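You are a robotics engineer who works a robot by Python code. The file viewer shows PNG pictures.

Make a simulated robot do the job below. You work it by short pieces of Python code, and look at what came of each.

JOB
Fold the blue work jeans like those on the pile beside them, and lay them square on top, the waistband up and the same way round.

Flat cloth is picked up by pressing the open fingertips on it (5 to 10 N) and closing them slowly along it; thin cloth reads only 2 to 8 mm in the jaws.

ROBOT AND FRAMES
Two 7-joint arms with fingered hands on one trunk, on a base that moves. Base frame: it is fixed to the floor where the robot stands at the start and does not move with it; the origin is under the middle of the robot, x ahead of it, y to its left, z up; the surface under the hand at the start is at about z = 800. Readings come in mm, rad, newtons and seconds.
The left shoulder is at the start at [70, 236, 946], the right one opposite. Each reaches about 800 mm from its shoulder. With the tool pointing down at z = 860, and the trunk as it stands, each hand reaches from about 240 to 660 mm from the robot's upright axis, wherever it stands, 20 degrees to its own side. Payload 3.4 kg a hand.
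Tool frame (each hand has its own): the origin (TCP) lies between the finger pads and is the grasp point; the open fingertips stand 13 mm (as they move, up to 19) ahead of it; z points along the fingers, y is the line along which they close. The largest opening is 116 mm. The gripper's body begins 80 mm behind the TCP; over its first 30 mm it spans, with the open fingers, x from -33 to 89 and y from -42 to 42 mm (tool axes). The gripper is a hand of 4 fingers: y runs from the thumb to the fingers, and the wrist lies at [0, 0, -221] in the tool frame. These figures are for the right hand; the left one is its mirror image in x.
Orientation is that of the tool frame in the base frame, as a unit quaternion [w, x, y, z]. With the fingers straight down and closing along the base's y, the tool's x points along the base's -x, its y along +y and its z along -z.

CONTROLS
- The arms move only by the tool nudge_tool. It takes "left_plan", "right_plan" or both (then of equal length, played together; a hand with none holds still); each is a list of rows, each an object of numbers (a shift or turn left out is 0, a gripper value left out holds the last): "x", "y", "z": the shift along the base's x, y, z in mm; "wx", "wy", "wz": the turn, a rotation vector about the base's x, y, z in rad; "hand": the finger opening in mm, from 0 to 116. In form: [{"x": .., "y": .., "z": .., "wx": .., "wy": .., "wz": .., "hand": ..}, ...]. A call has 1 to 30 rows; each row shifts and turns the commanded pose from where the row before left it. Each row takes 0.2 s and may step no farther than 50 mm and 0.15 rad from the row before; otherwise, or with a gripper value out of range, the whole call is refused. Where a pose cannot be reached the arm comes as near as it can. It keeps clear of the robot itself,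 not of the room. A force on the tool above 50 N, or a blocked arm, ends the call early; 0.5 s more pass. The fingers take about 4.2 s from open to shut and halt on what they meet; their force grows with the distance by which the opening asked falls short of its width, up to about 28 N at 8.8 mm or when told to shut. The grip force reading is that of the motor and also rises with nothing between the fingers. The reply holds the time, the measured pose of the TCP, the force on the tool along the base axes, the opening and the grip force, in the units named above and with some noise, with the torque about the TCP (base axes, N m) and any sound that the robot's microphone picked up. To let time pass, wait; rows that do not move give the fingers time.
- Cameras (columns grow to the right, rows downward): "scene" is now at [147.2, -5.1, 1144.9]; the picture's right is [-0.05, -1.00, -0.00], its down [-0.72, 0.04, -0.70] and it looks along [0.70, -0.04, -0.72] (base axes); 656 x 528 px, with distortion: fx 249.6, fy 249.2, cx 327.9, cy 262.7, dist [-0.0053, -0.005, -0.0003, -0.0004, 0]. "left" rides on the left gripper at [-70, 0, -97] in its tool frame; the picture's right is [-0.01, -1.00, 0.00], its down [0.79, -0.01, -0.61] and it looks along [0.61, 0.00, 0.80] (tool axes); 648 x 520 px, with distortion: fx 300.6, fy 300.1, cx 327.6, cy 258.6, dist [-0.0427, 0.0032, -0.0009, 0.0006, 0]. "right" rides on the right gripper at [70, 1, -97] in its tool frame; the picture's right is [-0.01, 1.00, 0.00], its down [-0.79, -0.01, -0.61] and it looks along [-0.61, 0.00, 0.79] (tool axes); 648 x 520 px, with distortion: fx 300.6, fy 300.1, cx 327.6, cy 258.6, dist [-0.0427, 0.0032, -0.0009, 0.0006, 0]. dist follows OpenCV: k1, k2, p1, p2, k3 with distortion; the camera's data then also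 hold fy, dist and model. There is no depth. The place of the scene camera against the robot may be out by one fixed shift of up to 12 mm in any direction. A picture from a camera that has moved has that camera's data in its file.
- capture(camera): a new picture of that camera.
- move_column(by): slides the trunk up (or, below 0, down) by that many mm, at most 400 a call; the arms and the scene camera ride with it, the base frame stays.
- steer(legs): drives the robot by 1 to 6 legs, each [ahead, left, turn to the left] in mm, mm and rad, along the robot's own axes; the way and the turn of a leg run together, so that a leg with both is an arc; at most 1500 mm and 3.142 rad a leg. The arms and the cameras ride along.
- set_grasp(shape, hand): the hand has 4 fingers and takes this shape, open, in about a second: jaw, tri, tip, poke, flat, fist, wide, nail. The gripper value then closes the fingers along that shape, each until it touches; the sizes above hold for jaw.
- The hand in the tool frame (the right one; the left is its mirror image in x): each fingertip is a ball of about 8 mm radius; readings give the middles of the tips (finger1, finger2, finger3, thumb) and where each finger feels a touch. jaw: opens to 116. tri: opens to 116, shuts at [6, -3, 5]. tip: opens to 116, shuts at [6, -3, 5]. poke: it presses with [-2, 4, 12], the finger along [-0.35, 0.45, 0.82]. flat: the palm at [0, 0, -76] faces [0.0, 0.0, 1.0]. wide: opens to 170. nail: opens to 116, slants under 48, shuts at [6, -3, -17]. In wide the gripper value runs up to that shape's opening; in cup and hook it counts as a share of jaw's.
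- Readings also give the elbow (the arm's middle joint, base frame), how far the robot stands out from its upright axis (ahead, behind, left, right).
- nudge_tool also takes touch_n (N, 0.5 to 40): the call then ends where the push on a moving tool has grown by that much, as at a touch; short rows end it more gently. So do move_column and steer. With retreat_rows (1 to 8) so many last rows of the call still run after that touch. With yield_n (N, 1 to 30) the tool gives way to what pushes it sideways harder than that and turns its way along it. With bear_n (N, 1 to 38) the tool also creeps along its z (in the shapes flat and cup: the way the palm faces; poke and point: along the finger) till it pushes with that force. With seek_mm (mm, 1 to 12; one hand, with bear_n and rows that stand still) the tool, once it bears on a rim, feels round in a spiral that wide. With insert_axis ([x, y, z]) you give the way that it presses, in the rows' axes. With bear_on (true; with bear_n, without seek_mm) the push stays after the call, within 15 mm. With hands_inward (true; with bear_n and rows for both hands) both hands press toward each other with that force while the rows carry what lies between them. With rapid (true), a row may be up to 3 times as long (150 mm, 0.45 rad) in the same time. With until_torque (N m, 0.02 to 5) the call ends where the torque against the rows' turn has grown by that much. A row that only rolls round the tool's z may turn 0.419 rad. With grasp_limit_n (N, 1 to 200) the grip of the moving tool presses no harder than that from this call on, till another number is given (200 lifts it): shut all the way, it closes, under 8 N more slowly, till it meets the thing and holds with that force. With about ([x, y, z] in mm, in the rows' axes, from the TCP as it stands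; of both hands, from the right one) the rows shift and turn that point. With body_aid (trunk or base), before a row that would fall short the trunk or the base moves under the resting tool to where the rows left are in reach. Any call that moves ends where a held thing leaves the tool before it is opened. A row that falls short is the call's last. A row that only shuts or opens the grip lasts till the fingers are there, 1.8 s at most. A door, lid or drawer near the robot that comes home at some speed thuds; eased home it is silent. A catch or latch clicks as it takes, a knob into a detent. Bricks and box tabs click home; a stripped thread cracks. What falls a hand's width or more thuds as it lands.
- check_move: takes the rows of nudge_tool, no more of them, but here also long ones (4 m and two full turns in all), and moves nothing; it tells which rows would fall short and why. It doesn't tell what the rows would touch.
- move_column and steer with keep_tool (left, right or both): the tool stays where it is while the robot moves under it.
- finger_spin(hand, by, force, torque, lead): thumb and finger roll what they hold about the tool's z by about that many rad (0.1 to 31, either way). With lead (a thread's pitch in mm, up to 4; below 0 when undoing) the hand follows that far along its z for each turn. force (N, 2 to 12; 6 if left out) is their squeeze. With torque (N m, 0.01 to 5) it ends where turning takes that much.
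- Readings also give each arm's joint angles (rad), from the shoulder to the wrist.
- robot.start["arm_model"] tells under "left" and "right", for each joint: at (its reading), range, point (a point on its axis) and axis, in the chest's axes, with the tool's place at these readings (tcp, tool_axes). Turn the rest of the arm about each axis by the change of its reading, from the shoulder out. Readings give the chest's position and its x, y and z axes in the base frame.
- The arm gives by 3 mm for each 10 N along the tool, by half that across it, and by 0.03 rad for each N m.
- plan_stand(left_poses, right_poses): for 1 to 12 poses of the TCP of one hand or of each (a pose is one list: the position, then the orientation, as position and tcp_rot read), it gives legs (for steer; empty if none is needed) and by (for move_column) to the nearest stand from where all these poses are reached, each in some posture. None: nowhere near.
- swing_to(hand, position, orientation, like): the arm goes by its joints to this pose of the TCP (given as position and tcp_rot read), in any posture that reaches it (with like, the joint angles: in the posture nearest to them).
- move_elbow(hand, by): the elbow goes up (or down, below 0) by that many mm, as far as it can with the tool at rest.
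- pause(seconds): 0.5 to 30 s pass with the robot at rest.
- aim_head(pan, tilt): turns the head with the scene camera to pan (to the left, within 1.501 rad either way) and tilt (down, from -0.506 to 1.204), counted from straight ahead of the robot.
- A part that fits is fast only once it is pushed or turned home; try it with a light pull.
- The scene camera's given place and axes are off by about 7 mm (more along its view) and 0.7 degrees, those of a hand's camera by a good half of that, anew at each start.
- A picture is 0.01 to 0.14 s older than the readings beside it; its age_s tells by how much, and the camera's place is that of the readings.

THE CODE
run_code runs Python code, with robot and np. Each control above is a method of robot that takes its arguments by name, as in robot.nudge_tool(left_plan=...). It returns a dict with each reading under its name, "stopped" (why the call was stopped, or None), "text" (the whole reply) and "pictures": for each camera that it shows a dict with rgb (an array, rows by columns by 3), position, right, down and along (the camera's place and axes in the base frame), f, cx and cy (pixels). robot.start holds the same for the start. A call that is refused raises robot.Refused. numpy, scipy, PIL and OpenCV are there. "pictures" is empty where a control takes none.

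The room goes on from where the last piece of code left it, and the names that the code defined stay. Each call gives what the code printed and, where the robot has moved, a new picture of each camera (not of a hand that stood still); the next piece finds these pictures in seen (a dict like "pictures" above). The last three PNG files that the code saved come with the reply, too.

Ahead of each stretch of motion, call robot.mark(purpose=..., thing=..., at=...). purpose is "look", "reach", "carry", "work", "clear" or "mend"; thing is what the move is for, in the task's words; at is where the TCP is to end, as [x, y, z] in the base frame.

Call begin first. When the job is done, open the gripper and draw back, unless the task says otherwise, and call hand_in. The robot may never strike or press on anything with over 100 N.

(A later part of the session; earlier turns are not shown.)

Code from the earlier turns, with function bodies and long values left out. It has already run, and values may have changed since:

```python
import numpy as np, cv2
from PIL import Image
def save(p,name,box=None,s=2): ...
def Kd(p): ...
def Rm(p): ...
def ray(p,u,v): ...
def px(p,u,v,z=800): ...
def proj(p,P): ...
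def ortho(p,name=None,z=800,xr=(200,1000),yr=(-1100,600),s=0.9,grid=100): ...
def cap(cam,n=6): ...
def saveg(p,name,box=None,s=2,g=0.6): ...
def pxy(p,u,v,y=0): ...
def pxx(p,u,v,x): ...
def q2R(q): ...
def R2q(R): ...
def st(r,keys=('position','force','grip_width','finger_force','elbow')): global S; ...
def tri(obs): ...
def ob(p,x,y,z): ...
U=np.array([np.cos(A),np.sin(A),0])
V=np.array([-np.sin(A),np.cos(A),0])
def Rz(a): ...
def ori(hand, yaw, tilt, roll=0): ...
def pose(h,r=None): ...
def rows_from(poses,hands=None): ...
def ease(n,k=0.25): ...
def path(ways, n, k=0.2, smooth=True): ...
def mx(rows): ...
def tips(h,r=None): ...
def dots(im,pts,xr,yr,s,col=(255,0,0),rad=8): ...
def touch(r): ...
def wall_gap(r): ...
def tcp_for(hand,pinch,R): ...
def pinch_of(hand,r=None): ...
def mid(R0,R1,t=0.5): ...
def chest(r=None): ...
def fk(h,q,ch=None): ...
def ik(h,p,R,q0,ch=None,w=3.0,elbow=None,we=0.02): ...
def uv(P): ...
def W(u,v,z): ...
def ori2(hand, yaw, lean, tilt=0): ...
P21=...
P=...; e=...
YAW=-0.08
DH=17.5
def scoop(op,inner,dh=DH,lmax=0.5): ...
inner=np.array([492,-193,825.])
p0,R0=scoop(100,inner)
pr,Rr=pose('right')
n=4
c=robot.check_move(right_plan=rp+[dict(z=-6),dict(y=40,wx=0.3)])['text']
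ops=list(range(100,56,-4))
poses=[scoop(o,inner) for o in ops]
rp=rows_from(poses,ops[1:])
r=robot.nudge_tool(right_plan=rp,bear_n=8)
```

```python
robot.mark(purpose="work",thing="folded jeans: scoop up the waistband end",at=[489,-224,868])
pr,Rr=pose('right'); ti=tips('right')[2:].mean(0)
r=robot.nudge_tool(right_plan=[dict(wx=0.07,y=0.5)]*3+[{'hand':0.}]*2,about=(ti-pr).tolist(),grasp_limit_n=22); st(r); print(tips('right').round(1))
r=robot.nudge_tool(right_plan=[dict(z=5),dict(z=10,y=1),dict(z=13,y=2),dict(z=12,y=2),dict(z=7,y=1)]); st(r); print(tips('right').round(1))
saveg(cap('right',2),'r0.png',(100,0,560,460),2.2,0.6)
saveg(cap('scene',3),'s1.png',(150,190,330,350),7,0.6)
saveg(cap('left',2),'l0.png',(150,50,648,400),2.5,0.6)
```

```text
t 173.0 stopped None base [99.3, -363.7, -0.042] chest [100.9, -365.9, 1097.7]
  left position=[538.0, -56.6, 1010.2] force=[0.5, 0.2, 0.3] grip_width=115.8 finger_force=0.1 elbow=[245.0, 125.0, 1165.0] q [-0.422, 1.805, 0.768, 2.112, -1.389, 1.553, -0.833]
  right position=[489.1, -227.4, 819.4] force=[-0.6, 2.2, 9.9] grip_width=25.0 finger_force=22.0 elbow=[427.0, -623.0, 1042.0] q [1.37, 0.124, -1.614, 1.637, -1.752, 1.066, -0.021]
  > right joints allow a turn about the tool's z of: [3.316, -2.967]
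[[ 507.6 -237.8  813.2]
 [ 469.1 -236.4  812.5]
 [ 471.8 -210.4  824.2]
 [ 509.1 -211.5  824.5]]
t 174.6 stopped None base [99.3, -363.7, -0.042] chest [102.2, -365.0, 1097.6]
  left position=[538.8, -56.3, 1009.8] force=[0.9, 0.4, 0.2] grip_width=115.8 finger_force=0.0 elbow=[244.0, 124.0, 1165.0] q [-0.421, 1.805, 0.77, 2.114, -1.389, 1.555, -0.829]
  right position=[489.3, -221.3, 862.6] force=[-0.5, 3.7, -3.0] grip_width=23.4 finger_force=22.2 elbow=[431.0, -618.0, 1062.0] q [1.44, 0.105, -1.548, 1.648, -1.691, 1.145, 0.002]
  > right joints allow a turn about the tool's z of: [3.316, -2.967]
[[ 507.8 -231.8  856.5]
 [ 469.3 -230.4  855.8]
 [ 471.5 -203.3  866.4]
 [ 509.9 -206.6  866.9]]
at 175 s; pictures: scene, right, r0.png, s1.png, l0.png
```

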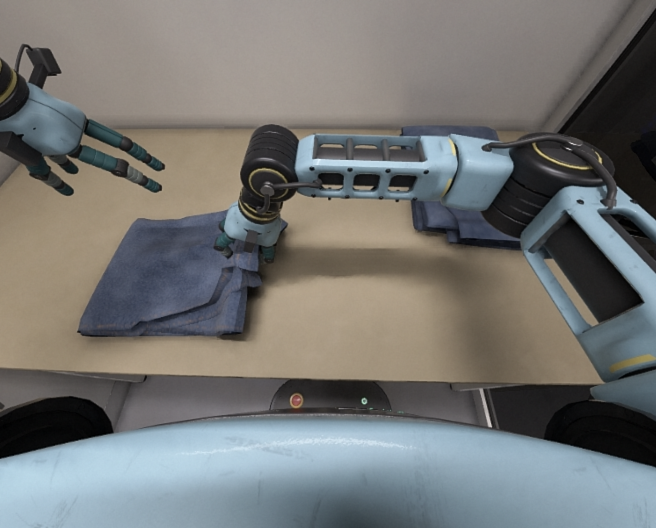

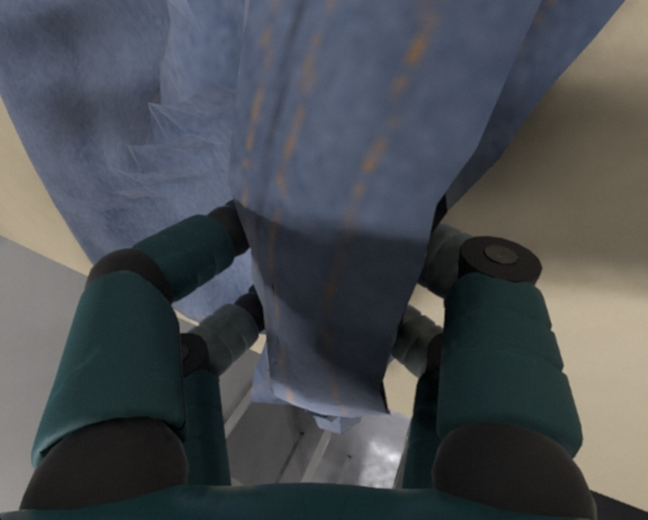

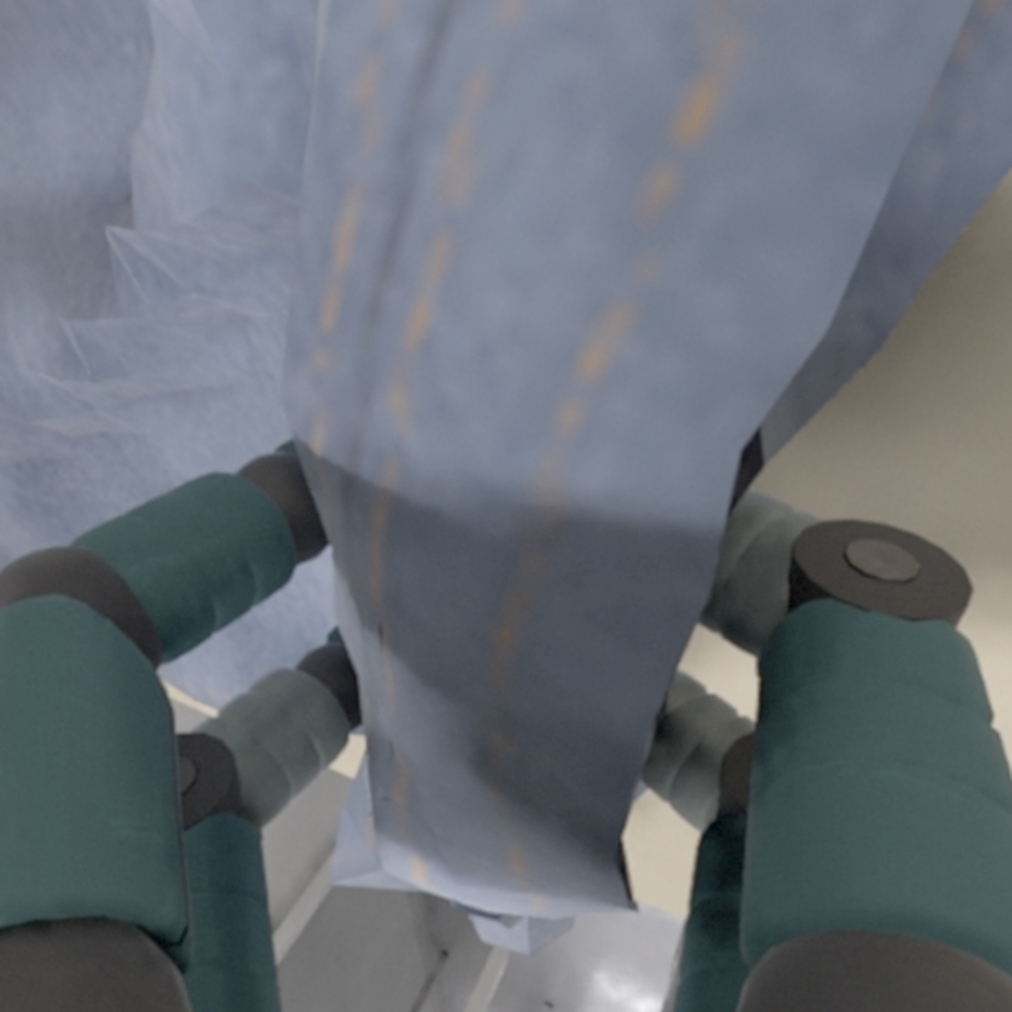

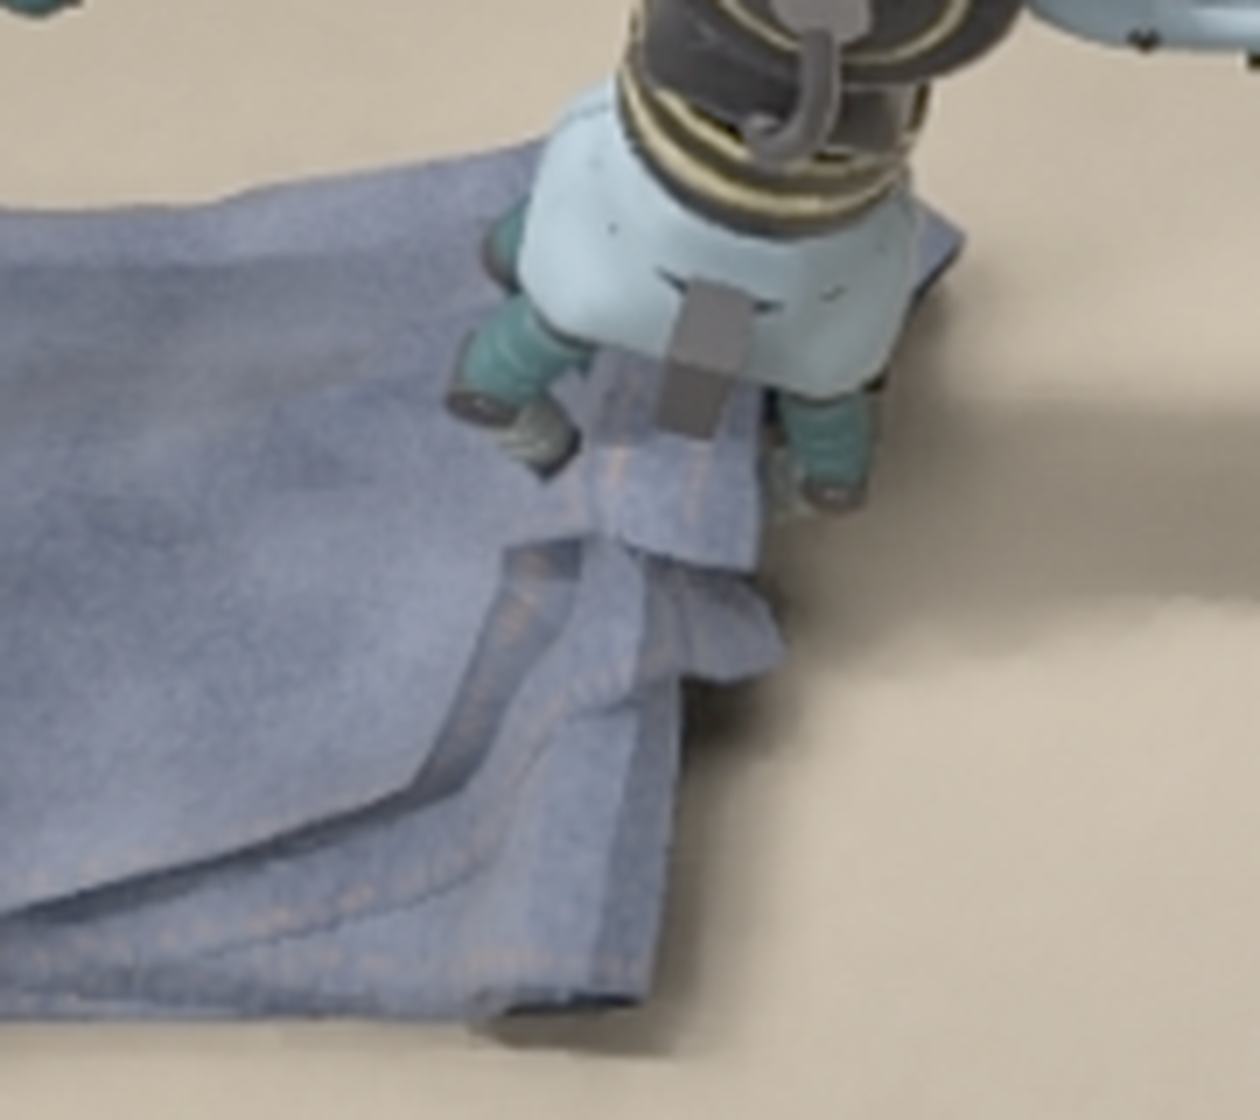

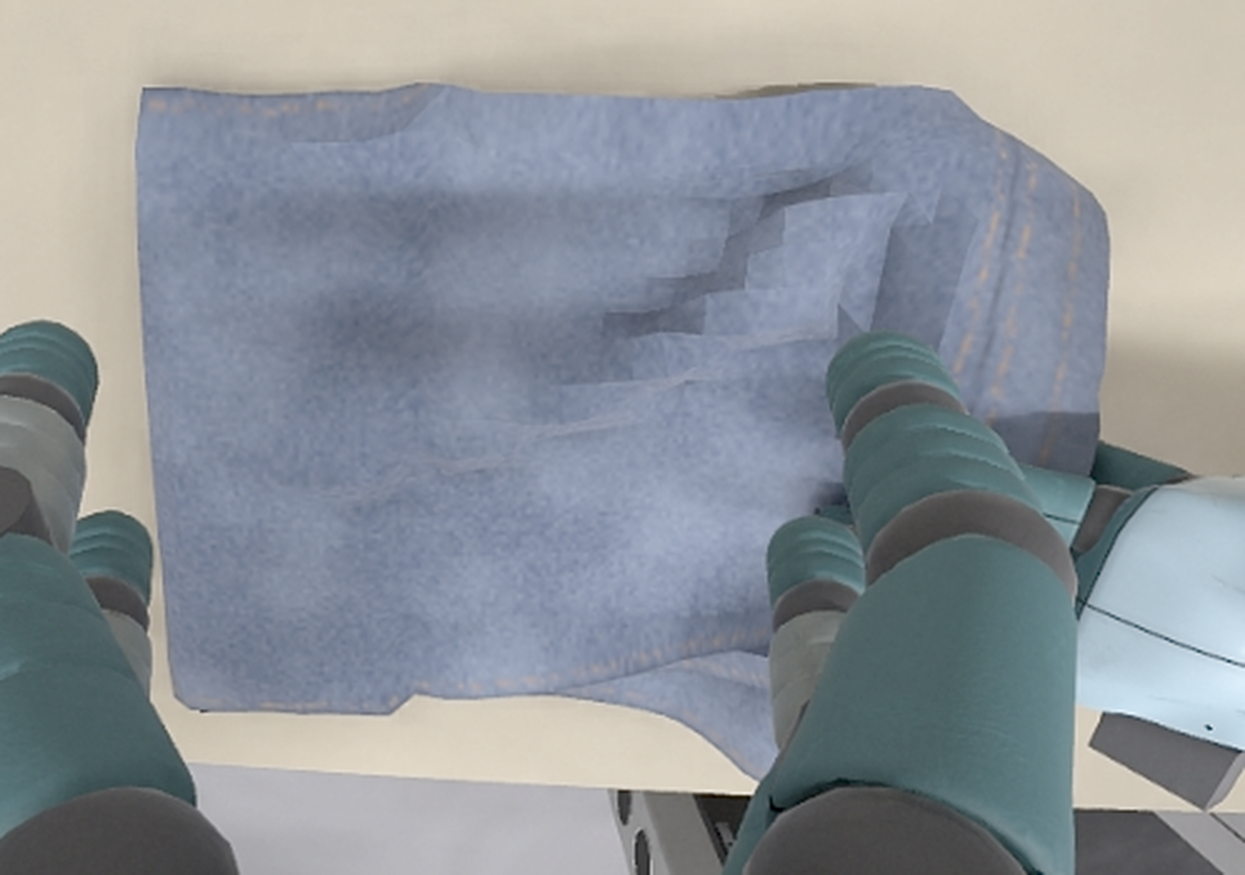

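```python
robot.mark(purpose="carry",thing="folded jeans",at=[489,-221,1113])
r=robot.move_column(by=250); st(r); print(r['right_fingertips'])
P22={c:cap(c,3) for c in ('scene','left')}
saveg(P22['scene'],'s1.png',(100,150,400,400),4.5,0.6)
c,C=chest(); ch2=(c+C@np.array([85,0,0]),C)
YF=-0.08-np.pi/2
qq=np.array(S['right_joint angles']); pr,Rr=pose('right'); pr=pr+C@np.array([85,0,0])
ways=[(0,pr,Rr),(0.25,W(760,-450,1190),ori2('right',-0.8,0.45)),(0.5,W(920,-697,1190),ori2('right',YF,0.5)),(0.75,W(800,-697,1080),ori2('right',YF,0.65)),(1,W(645,-697,890),ori2('right',YF,0.8))]
for p_,R_ in path(ways,12,0):
    qq,e,ea,pts=ik('right',p_,R_,qq,ch2); print(p_.round(),qq.round(2),e,ea,pts[3].round())
```

```text
t 178.3 stopped None base [99.3, -363.7, -0.042] chest [103.2, -364.8, 1346.7]
  left position=[539.2, -56.1, 1258.4] force=[0.9, -0.3, 0.3] grip_width=115.8 finger_force=0.1 elbow=[244.0, 125.0, 1414.0] q [-0.415, 1.805, 0.763, 2.117, -1.389, 1.553, -0.829]
  right position=[490.0, -221.2, 1111.7] force=[-1.0, 1.8, -6.9] grip_width=23.1 finger_force=22.6 elbow=[431.0, -618.0, 1313.0] q [1.445, 0.103, -1.553, 1.648, -1.688, 1.145, 0.003]
[[18.8, 10.4, 1.1], [-19.2, 12.6, 1.9], [-19.2, -16.5, 3.9], [19.4, -16.6, 2.8]]
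[ 575. -225. 1111.] [ 1.44  0.1  -1.55  1.64 -1.68  1.14 -0.  ] 0.0 0.0 [ 518. -619. 1312.]
[ 628. -318. 1149.] [ 1.5   0.39 -1.49  1.79 -1.66  1.2   0.1 ] 0.0 0.0 [ 505. -697. 1331.]
[ 679. -409. 1178.] [ 1.54  0.62 -1.44  1.81 -1.62  1.24  0.14] 0.0 0.0 [ 478. -753. 1344.]
[ 729. -498. 1190.] [ 1.56  0.77 -1.43  1.73 -1.62  1.26  0.15] 0.0 0.0 [ 454. -786. 1349.]
[ 788. -604. 1190.] [ 1.56  0.85 -1.43  1.52 -1.65  1.24  0.14] 0.0 0.0 [ 439. -803. 1349.]
[ 847. -708. 1190.] [ 1.57  0.79 -1.43  1.15 -1.68  1.21  0.11] 0.0 0.0 [ 449. -792. 1351.]
[ 873. -755. 1190.] [ 1.59  0.7  -1.46  0.93 -1.76  1.19  0.28] 0.0 0.0 [ 465. -773. 1354.]
[ 852. -754. 1172.] [ 1.54  0.85 -1.48  1.19 -1.82  1.12  0.41] 0.0 0.0 [ 438. -804. 1344.]
[ 804. -751. 1129.] [ 1.45  1.06 -1.52  1.53 -1.96  1.    0.61] 0.0 0.0 [ 392. -840. 1330.]
[ 753. -747. 1080.] [ 1.34  1.23 -1.57  1.79 -2.16  0.87  0.82] 0.0 0.0 [ 348. -861. 1320.]
[ 706. -744. 1027.] [ 1.19  1.34 -1.63  1.94 -2.47  0.74  1.07] 0.0 0.0 [ 317. -871. 1312.]
[ 654. -741.  963.] [ 0.08  1.28 -0.68  1.99 -2.84  0.7   1.13] 0.6 0.004 [ 263. -865. 1253.]
[ 598. -737.  890.] [-0.51  0.44  0.09  1.92 -2.84  0.62  0.18] 0.2 0.001 [ 144. -721. 1118.]
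at 182 s; pictures: scene, right, left, s1.png
```

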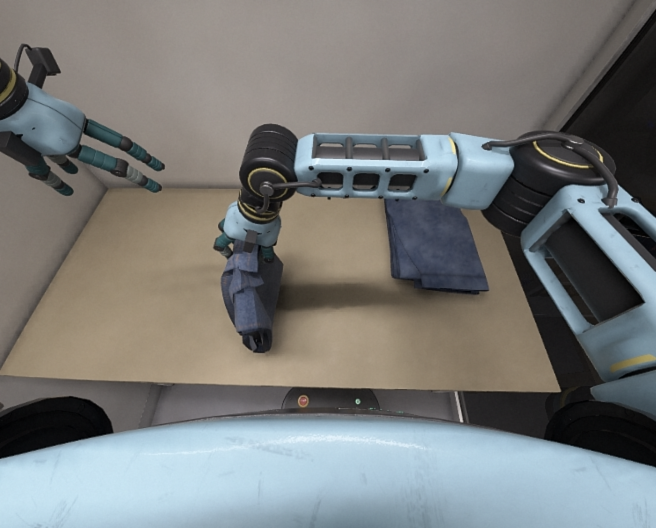

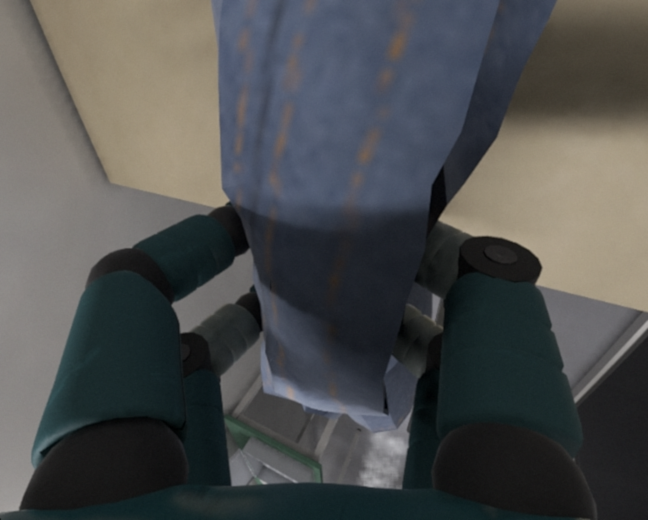

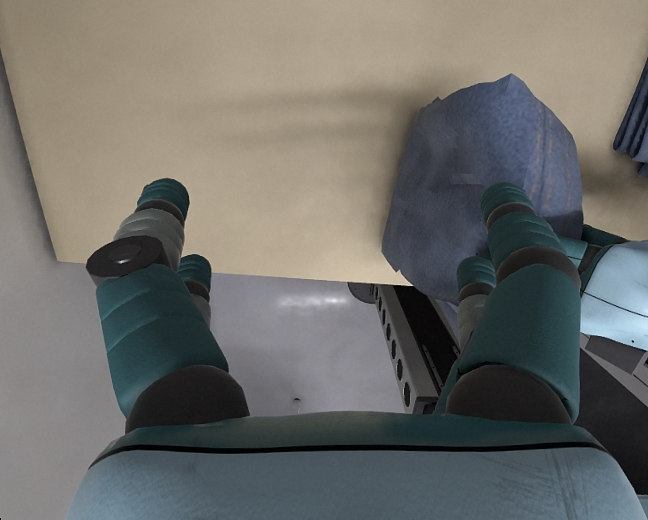

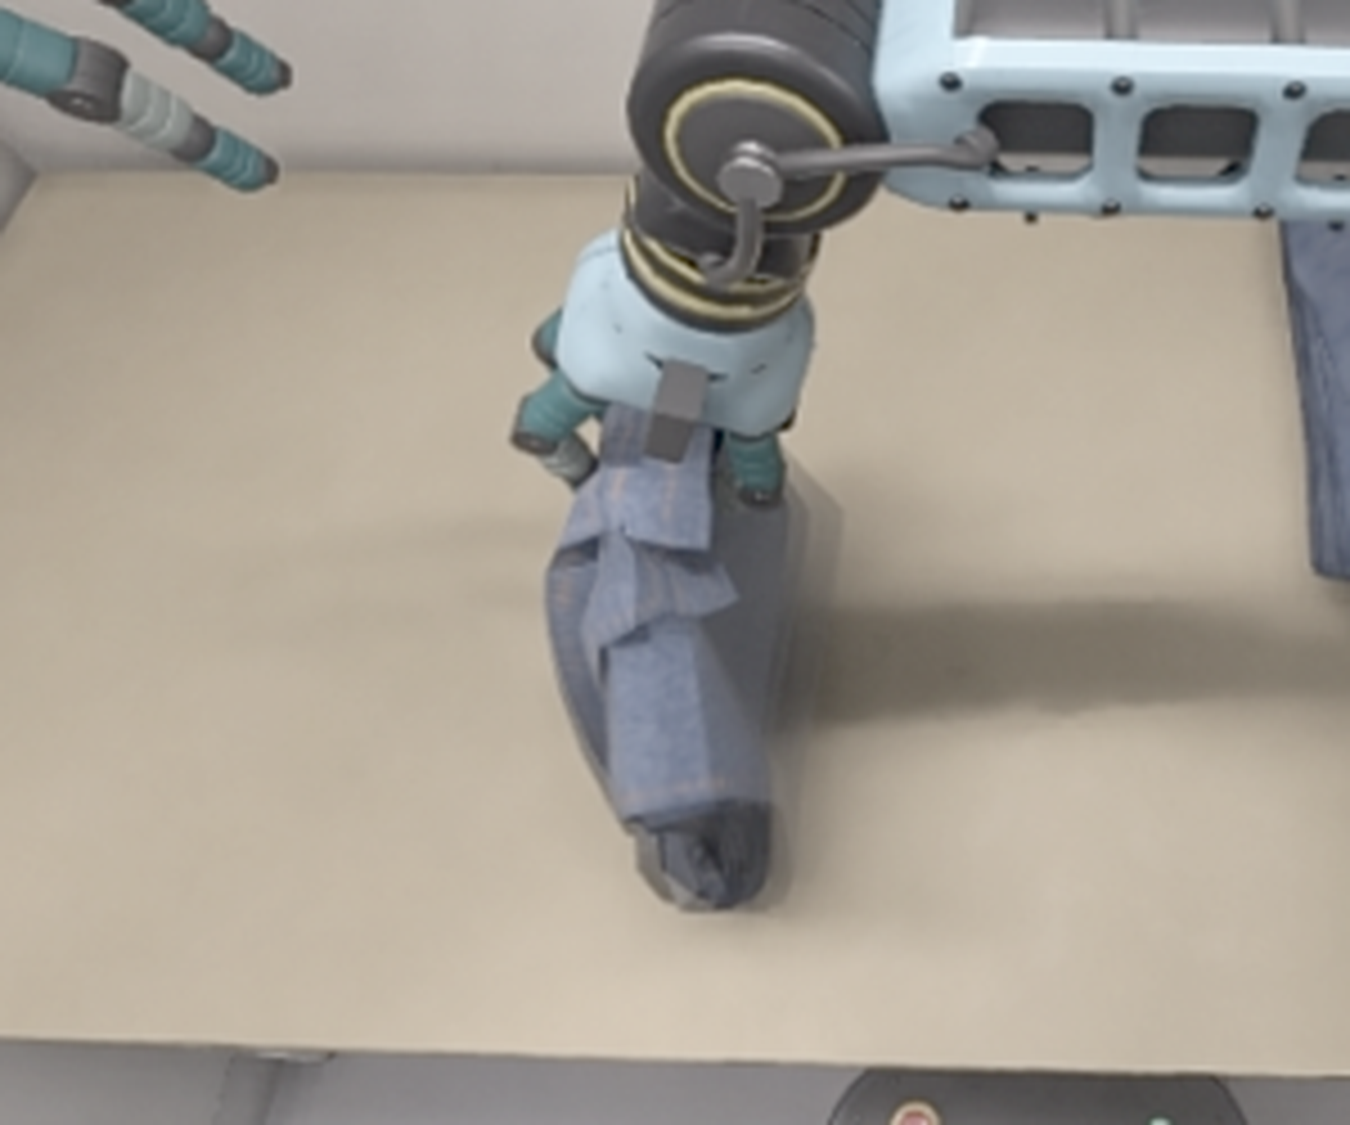

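```python
robot.mark(purpose="carry",thing="folded jeans",at=W(905,-697,1195).round().tolist())
r=robot.steer(legs=[[85,0,0]]); st(r)
pr,Rr=pose('right'); n=24
RH=ori2('right',YF,0.45)
rp=rows_from(path([(0,pr,Rr),(0.3,W(680,-350,1185),mid(Rr,RH,0.3)),(0.65,W(810,-560,1197),mid(Rr,RH,0.68)),(1,W(905,-697,1195),RH)],n,0.3)); print(mx(rp))
c=robot.check_move(right_plan=rp)['text']; print(c)
if c.startswith('every'):
    r=robot.nudge_tool(right_plan=rp); st(r); print(r['stands out'],r['right_fingertips'])
```

```text
t 184.3 stopped None base [182.4, -371.7, -0.043] chest [190.2, -368.8, 1346.5]
  left position=[625.5, -59.0, 1257.5] force=[0.4, 0.3, 1.2] grip_width=115.8 finger_force=0.1 elbow=[326.0, 121.0, 1415.0] q [-0.415, 1.808, 0.764, 2.114, -1.386, 1.555, -0.829]
  right position=[576.5, -224.4, 1110.8] force=[-0.2, 1.6, -6.4] grip_width=22.8 finger_force=21.9 elbow=[514.0, -621.0, 1313.0] q [1.445, 0.103, -1.552, 1.646, -1.686, 1.145, 0.002]
(np.float64(44.3), np.float64(0.101))
every row is in reach
right fingertips at the last pose, as now bent (base frame): [[844.0, -773.0, 1191.0], [845.0, -735.0, 1189.0], [870.0, -737.0, 1199.0], [869.0, -775.0, 1201.0]]
t 191.2 stopped None base [182.3, -371.7, -0.043] chest [186.9, -371.3, 1347.3]
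  left position=[621.9, -60.3, 1259.1] force=[1.0, 0.1, 0.6] grip_width=115.8 finger_force=0.2 elbow=[325.0, 122.0, 1413.0] q [-0.414, 1.798, 0.761, 2.117, -1.393, 1.557, -0.833]
  right position=[854.2, -754.2, 1196.5] force=[-0.3, -0.2, -7.4] grip_width=22.3 finger_force=22.0 elbow=[453.0, -785.0, 1356.0] q [1.593, 0.75, -1.426, 1.023, -1.778, 1.283, 0.311]
  > right joints allow a turn about the tool's z of: [2.618, -3.316]
[720.0, 260.0, 570.0, 470.0] [[18.8, 10.4, 1.1], [-19.2, 12.6, 1.9], [-19.3, -14.2, 3.8], [17.8, -16.6, 2.5]]
at 191 s; pictures: scene, right, left
```

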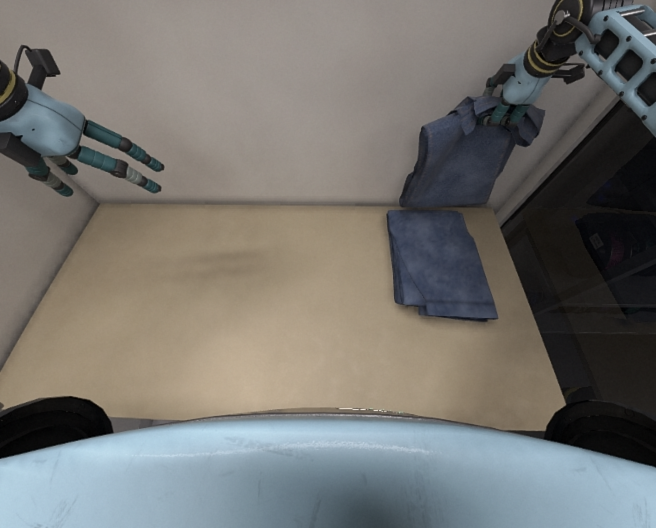

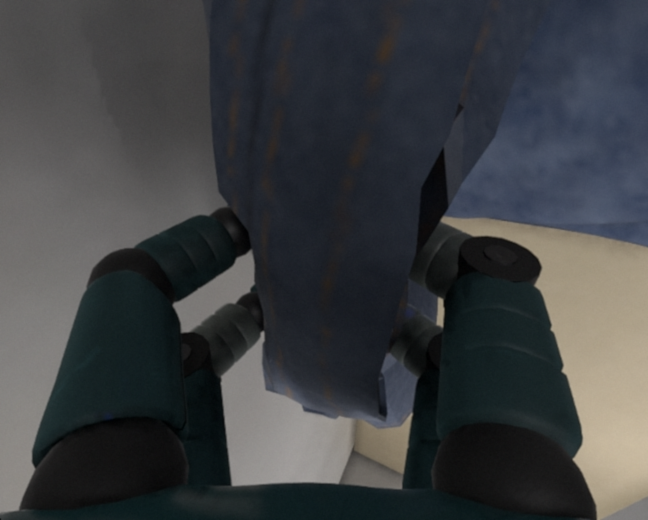

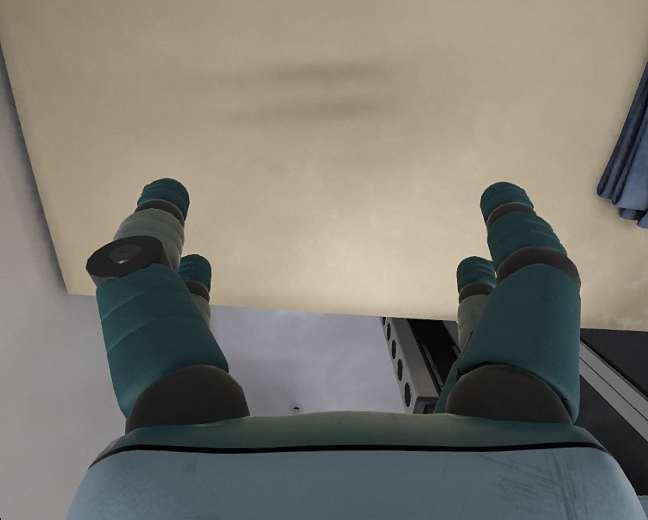

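```python
import time
ims=[]
for i in range(6):
    p=robot.capture(camera='scene')['pictures']['scene']; ims.append(np.asarray(p['rgb'])[80:240,375:560]); time.sleep(0.15)
Image.fromarray(np.vstack([np.hstack(ims[:3]),np.hstack(ims[3:])])).resize((555*3,320*3),Image.LANCZOS).save('s0.png')
P23={'scene':cap('scene',4)}
saveg(P23['scene'],'s1.png',(370,80,570,340),5,0.6)
print(P23['scene']['position'])
ortho(P23['scene'],'o0.png',z=850,xr=(450,1050),yr=(-1000,-500),s=1.6,grid=50)
```

```text
[ 313.8 -377.  1524.1]
at 192 s; pictures: s0.png, s1.png, o0.png
```

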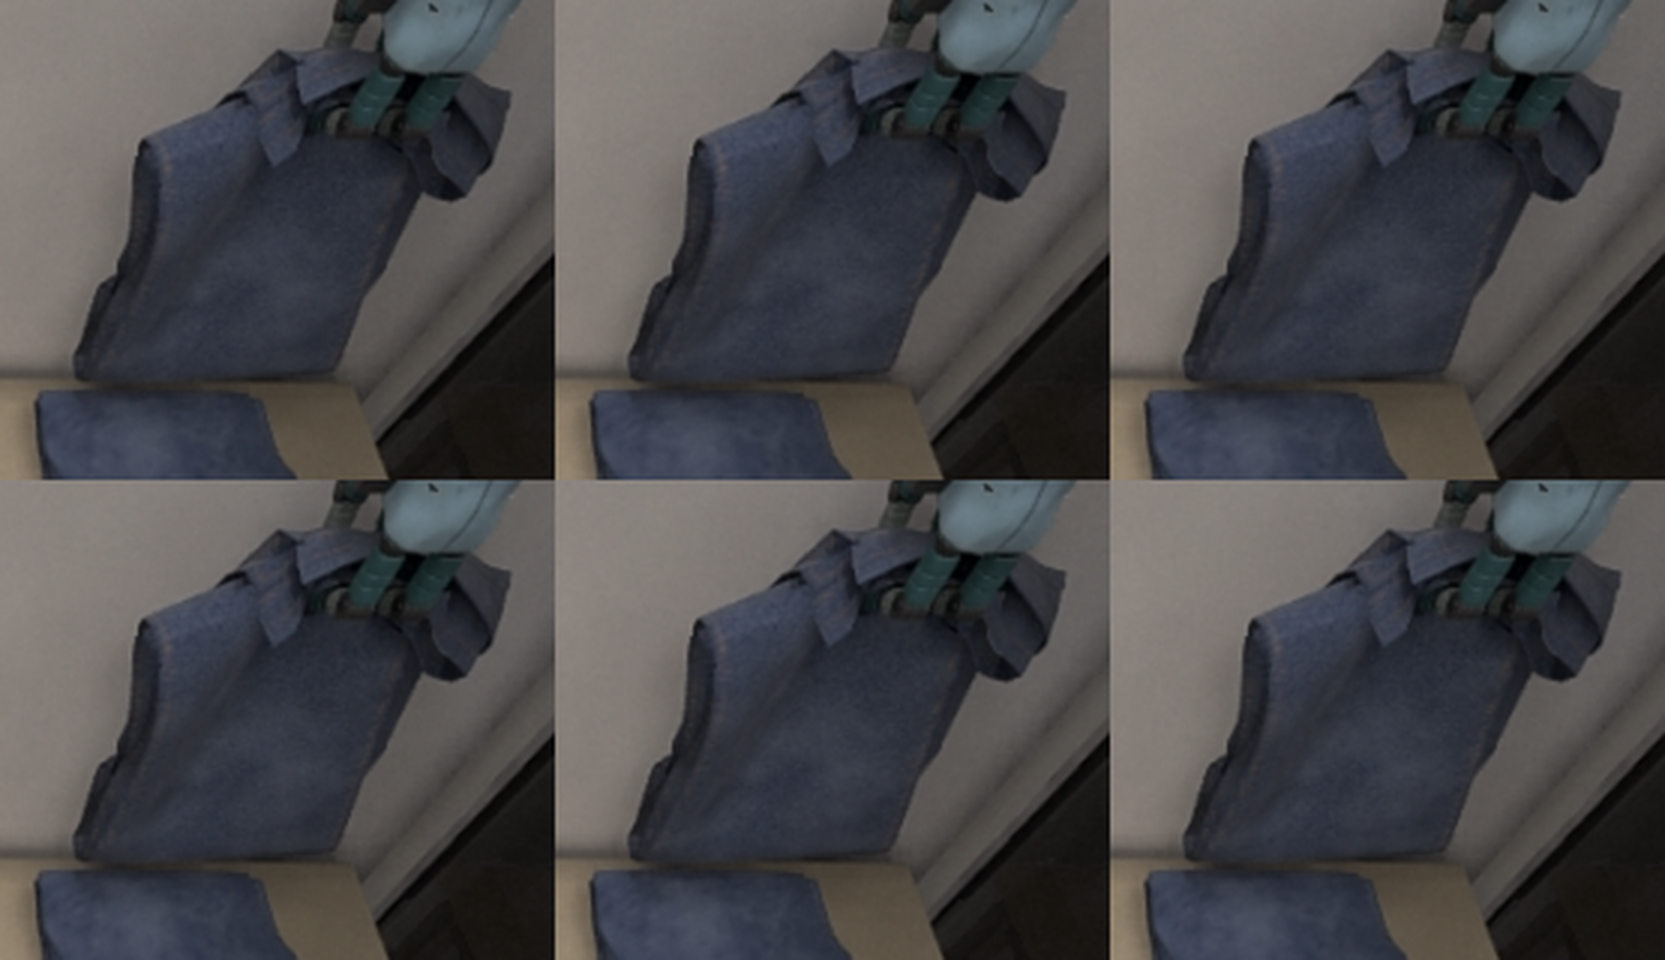

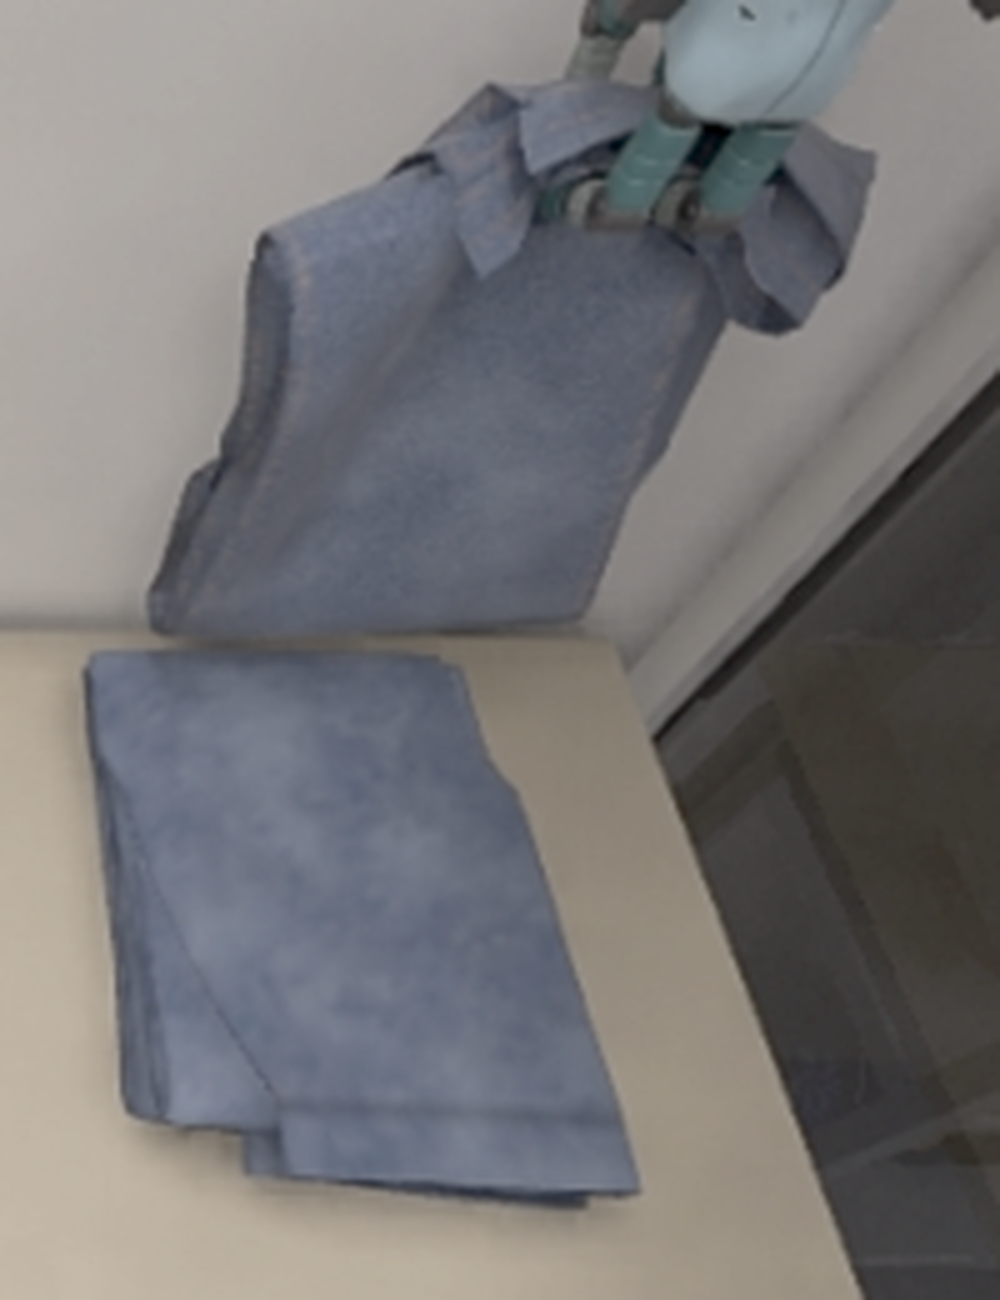

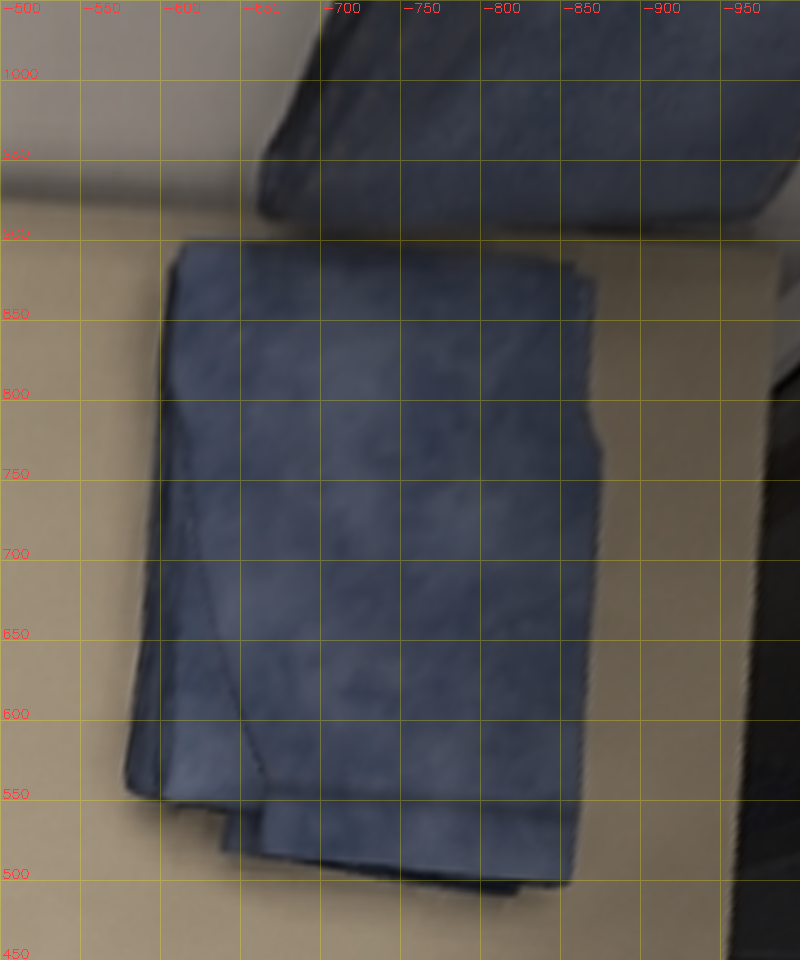

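```python
pr,Rr=pose('right'); print(pr@U,pr@V); n=9
g=W(910,-655,1168)
rp=rows_from(path([(0,pr,Rr),(0.6,W(908,-662,1186),RH),(1,g,RH)],n,0.45)); print(mx(rp))
robot.mark(purpose="carry",thing="folded jeans",at=g.round().tolist())
r=robot.nudge_tool(right_plan=rp+[{}]*3); st(r); print(r.get('right_mean force'))
time.sleep(1.0)
P24={'scene':cap('scene',5)}
saveg(P24['scene'],'s1.png',(370,100,540,260),7,0.55)
ortho(P24['scene'],'o0.png',z=862,xr=(750,1050),yr=(-1000,-500),s=2.4,grid=50)
```

```text
901.3846246732186 -697.1234025642241
(np.float64(10.9), np.float64(0.001))
t 194.9 stopped None base [182.3, -371.7, -0.043] chest [187.0, -371.1, 1347.3]
  left position=[621.9, -60.0, 1259.1] force=[0.9, 0.2, 0.4] grip_width=115.8 finger_force=0.2 elbow=[325.0, 122.0, 1413.0] q [-0.414, 1.798, 0.763, 2.117, -1.393, 1.557, -0.833]
  right position=[865.5, -712.9, 1167.7] force=[0.1, 0.0, -7.4] grip_width=22.3 finger_force=22.2 elbow=[467.0, -766.0, 1346.0] q [1.55, 0.667, -1.449, 1.016, -1.819, 1.239, 0.403]
  > right joints allow a turn about the tool's z of: [2.618, -3.316]
[-0.03, 0.1, -7.35]
at 195 s; pictures: scene, right, s1.png, o0.png
```

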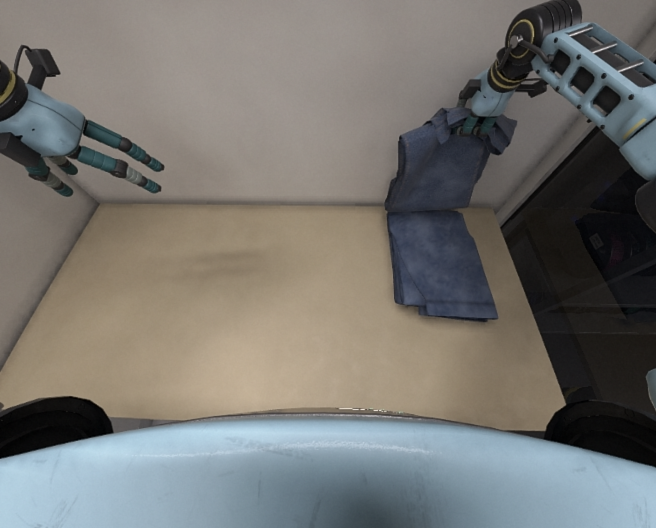

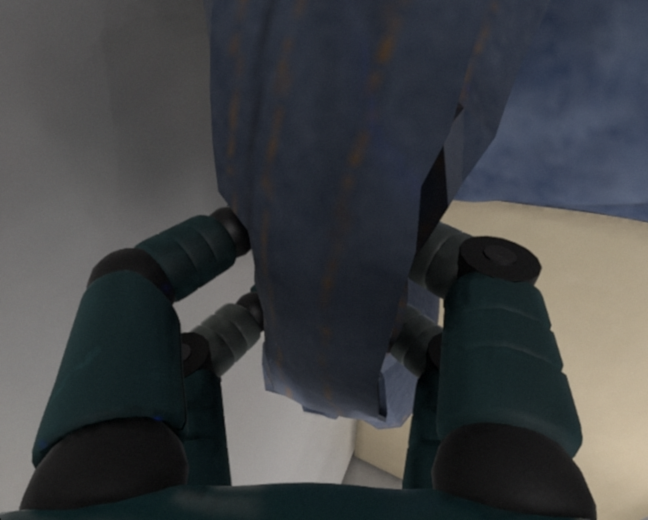

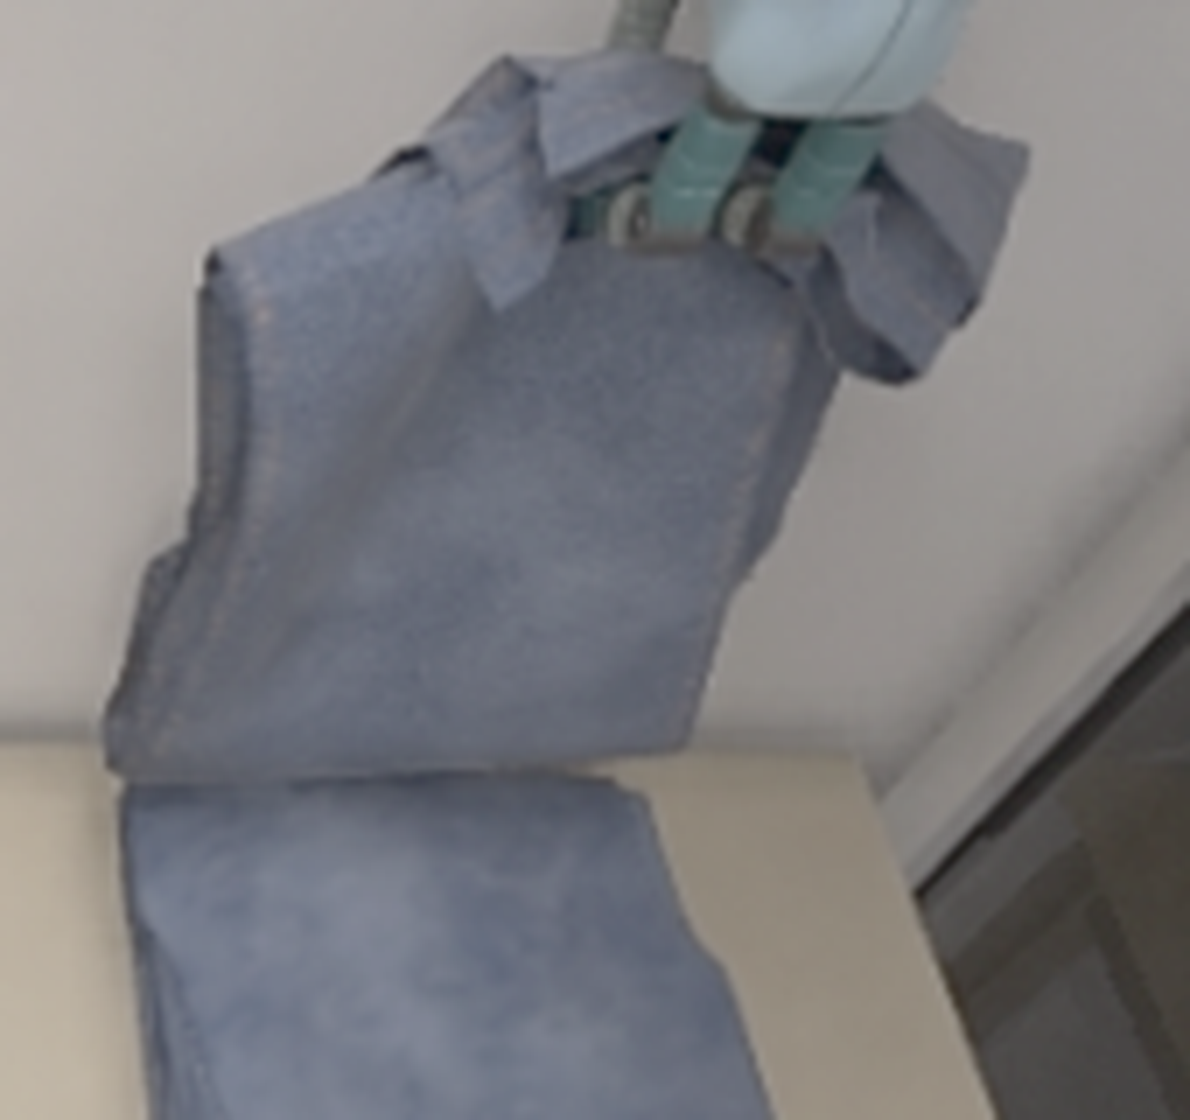

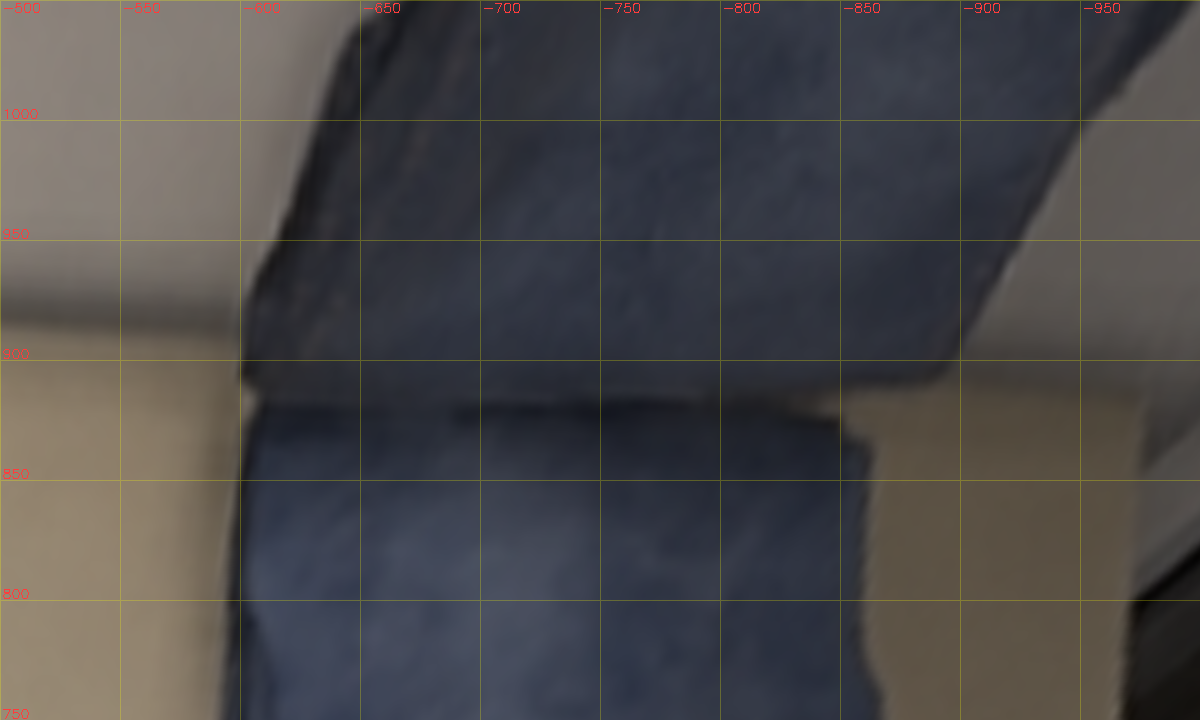

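```python
pr,Rr=pose('right')
robot.mark(purpose="carry",thing="folded jeans",at=W(905,-664,1128).round().tolist())
rp=rows_from(path([(0,pr,Rr),(0.5,W(924,-660,1150),RH),(1,W(905,-664,1128),RH)],8,0.35)); print(mx(rp))
r=robot.nudge_tool(right_plan=rp+[{}]*2); st(r); print(r.get('right_mean force'))
P25={'scene':cap('scene',4)}
saveg(P25['scene'],'s1.png',(370,100,540,260),7,0.55)
ortho(P25['scene'],'o0.png',z=862,xr=(750,1050),yr=(-1000,-500),s=2.4,grid=50)
pr,Rr=pose('right')
for ln in (0.55,0.45,0.35):
    RE=ori2('right',YF,ln)
    ways=[(0,pr,Rr),(0.35,W(810,-678,1065),mid(Rr,RE,0.6)),(0.7,W(715,-690,970),RE),(1,W(650,-697,880),RE)]
    rp=rows_from(path(ways,16,0.2)); print(ln,robot.check_move(right_plan=rp+[dict(x=-50)])['text'].split('\n')[0])
    qq=np.array(S['right_joint angles'])
    for p_,R_ in path(ways,6,0): qq,e,ea,pts=ik('right',p_,R_,qq)
    print(qq.round(2),pts[3].round())
```

```text
(np.float64(10.7), np.float64(0.002))
t 197.2 stopped None base [182.3, -371.7, -0.043] chest [186.8, -370.9, 1347.3]
  left position=[621.9, -59.8, 1259.0] force=[1.0, 0.3, 0.6] grip_width=115.8 finger_force=0.0 elbow=[325.0, 122.0, 1413.0] q [-0.414, 1.799, 0.761, 2.117, -1.393, 1.557, -0.833]
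  right position=[859.1, -720.7, 1128.0] force=[-0.4, -0.3, -6.3] grip_width=22.3 finger_force=21.8 elbow=[460.0, -776.0, 1329.0] q [1.477, 0.712, -1.457, 1.063, -1.836, 1.159, 0.424]
  > right joints allow a turn about the tool's z of: [2.618, -3.316]
[-0.41, 0.07, -6.26]
0.55 every row is in reach
[ 0.78  1.28 -1.63  1.87 -2.84  0.63  1.37] [ 306. -866. 1271.]
0.45 every row is in reach
[ 0.91  1.26 -1.71  1.85 -2.6   0.66  1.2 ] [ 318. -865. 1276.]
0.35 every row is in reach
[ 0.97  1.23 -1.72  1.81 -2.37  0.71  1.02] [ 327. -862. 1277.]
at 198 s; pictures: scene, right, s1.png, o0.png
```

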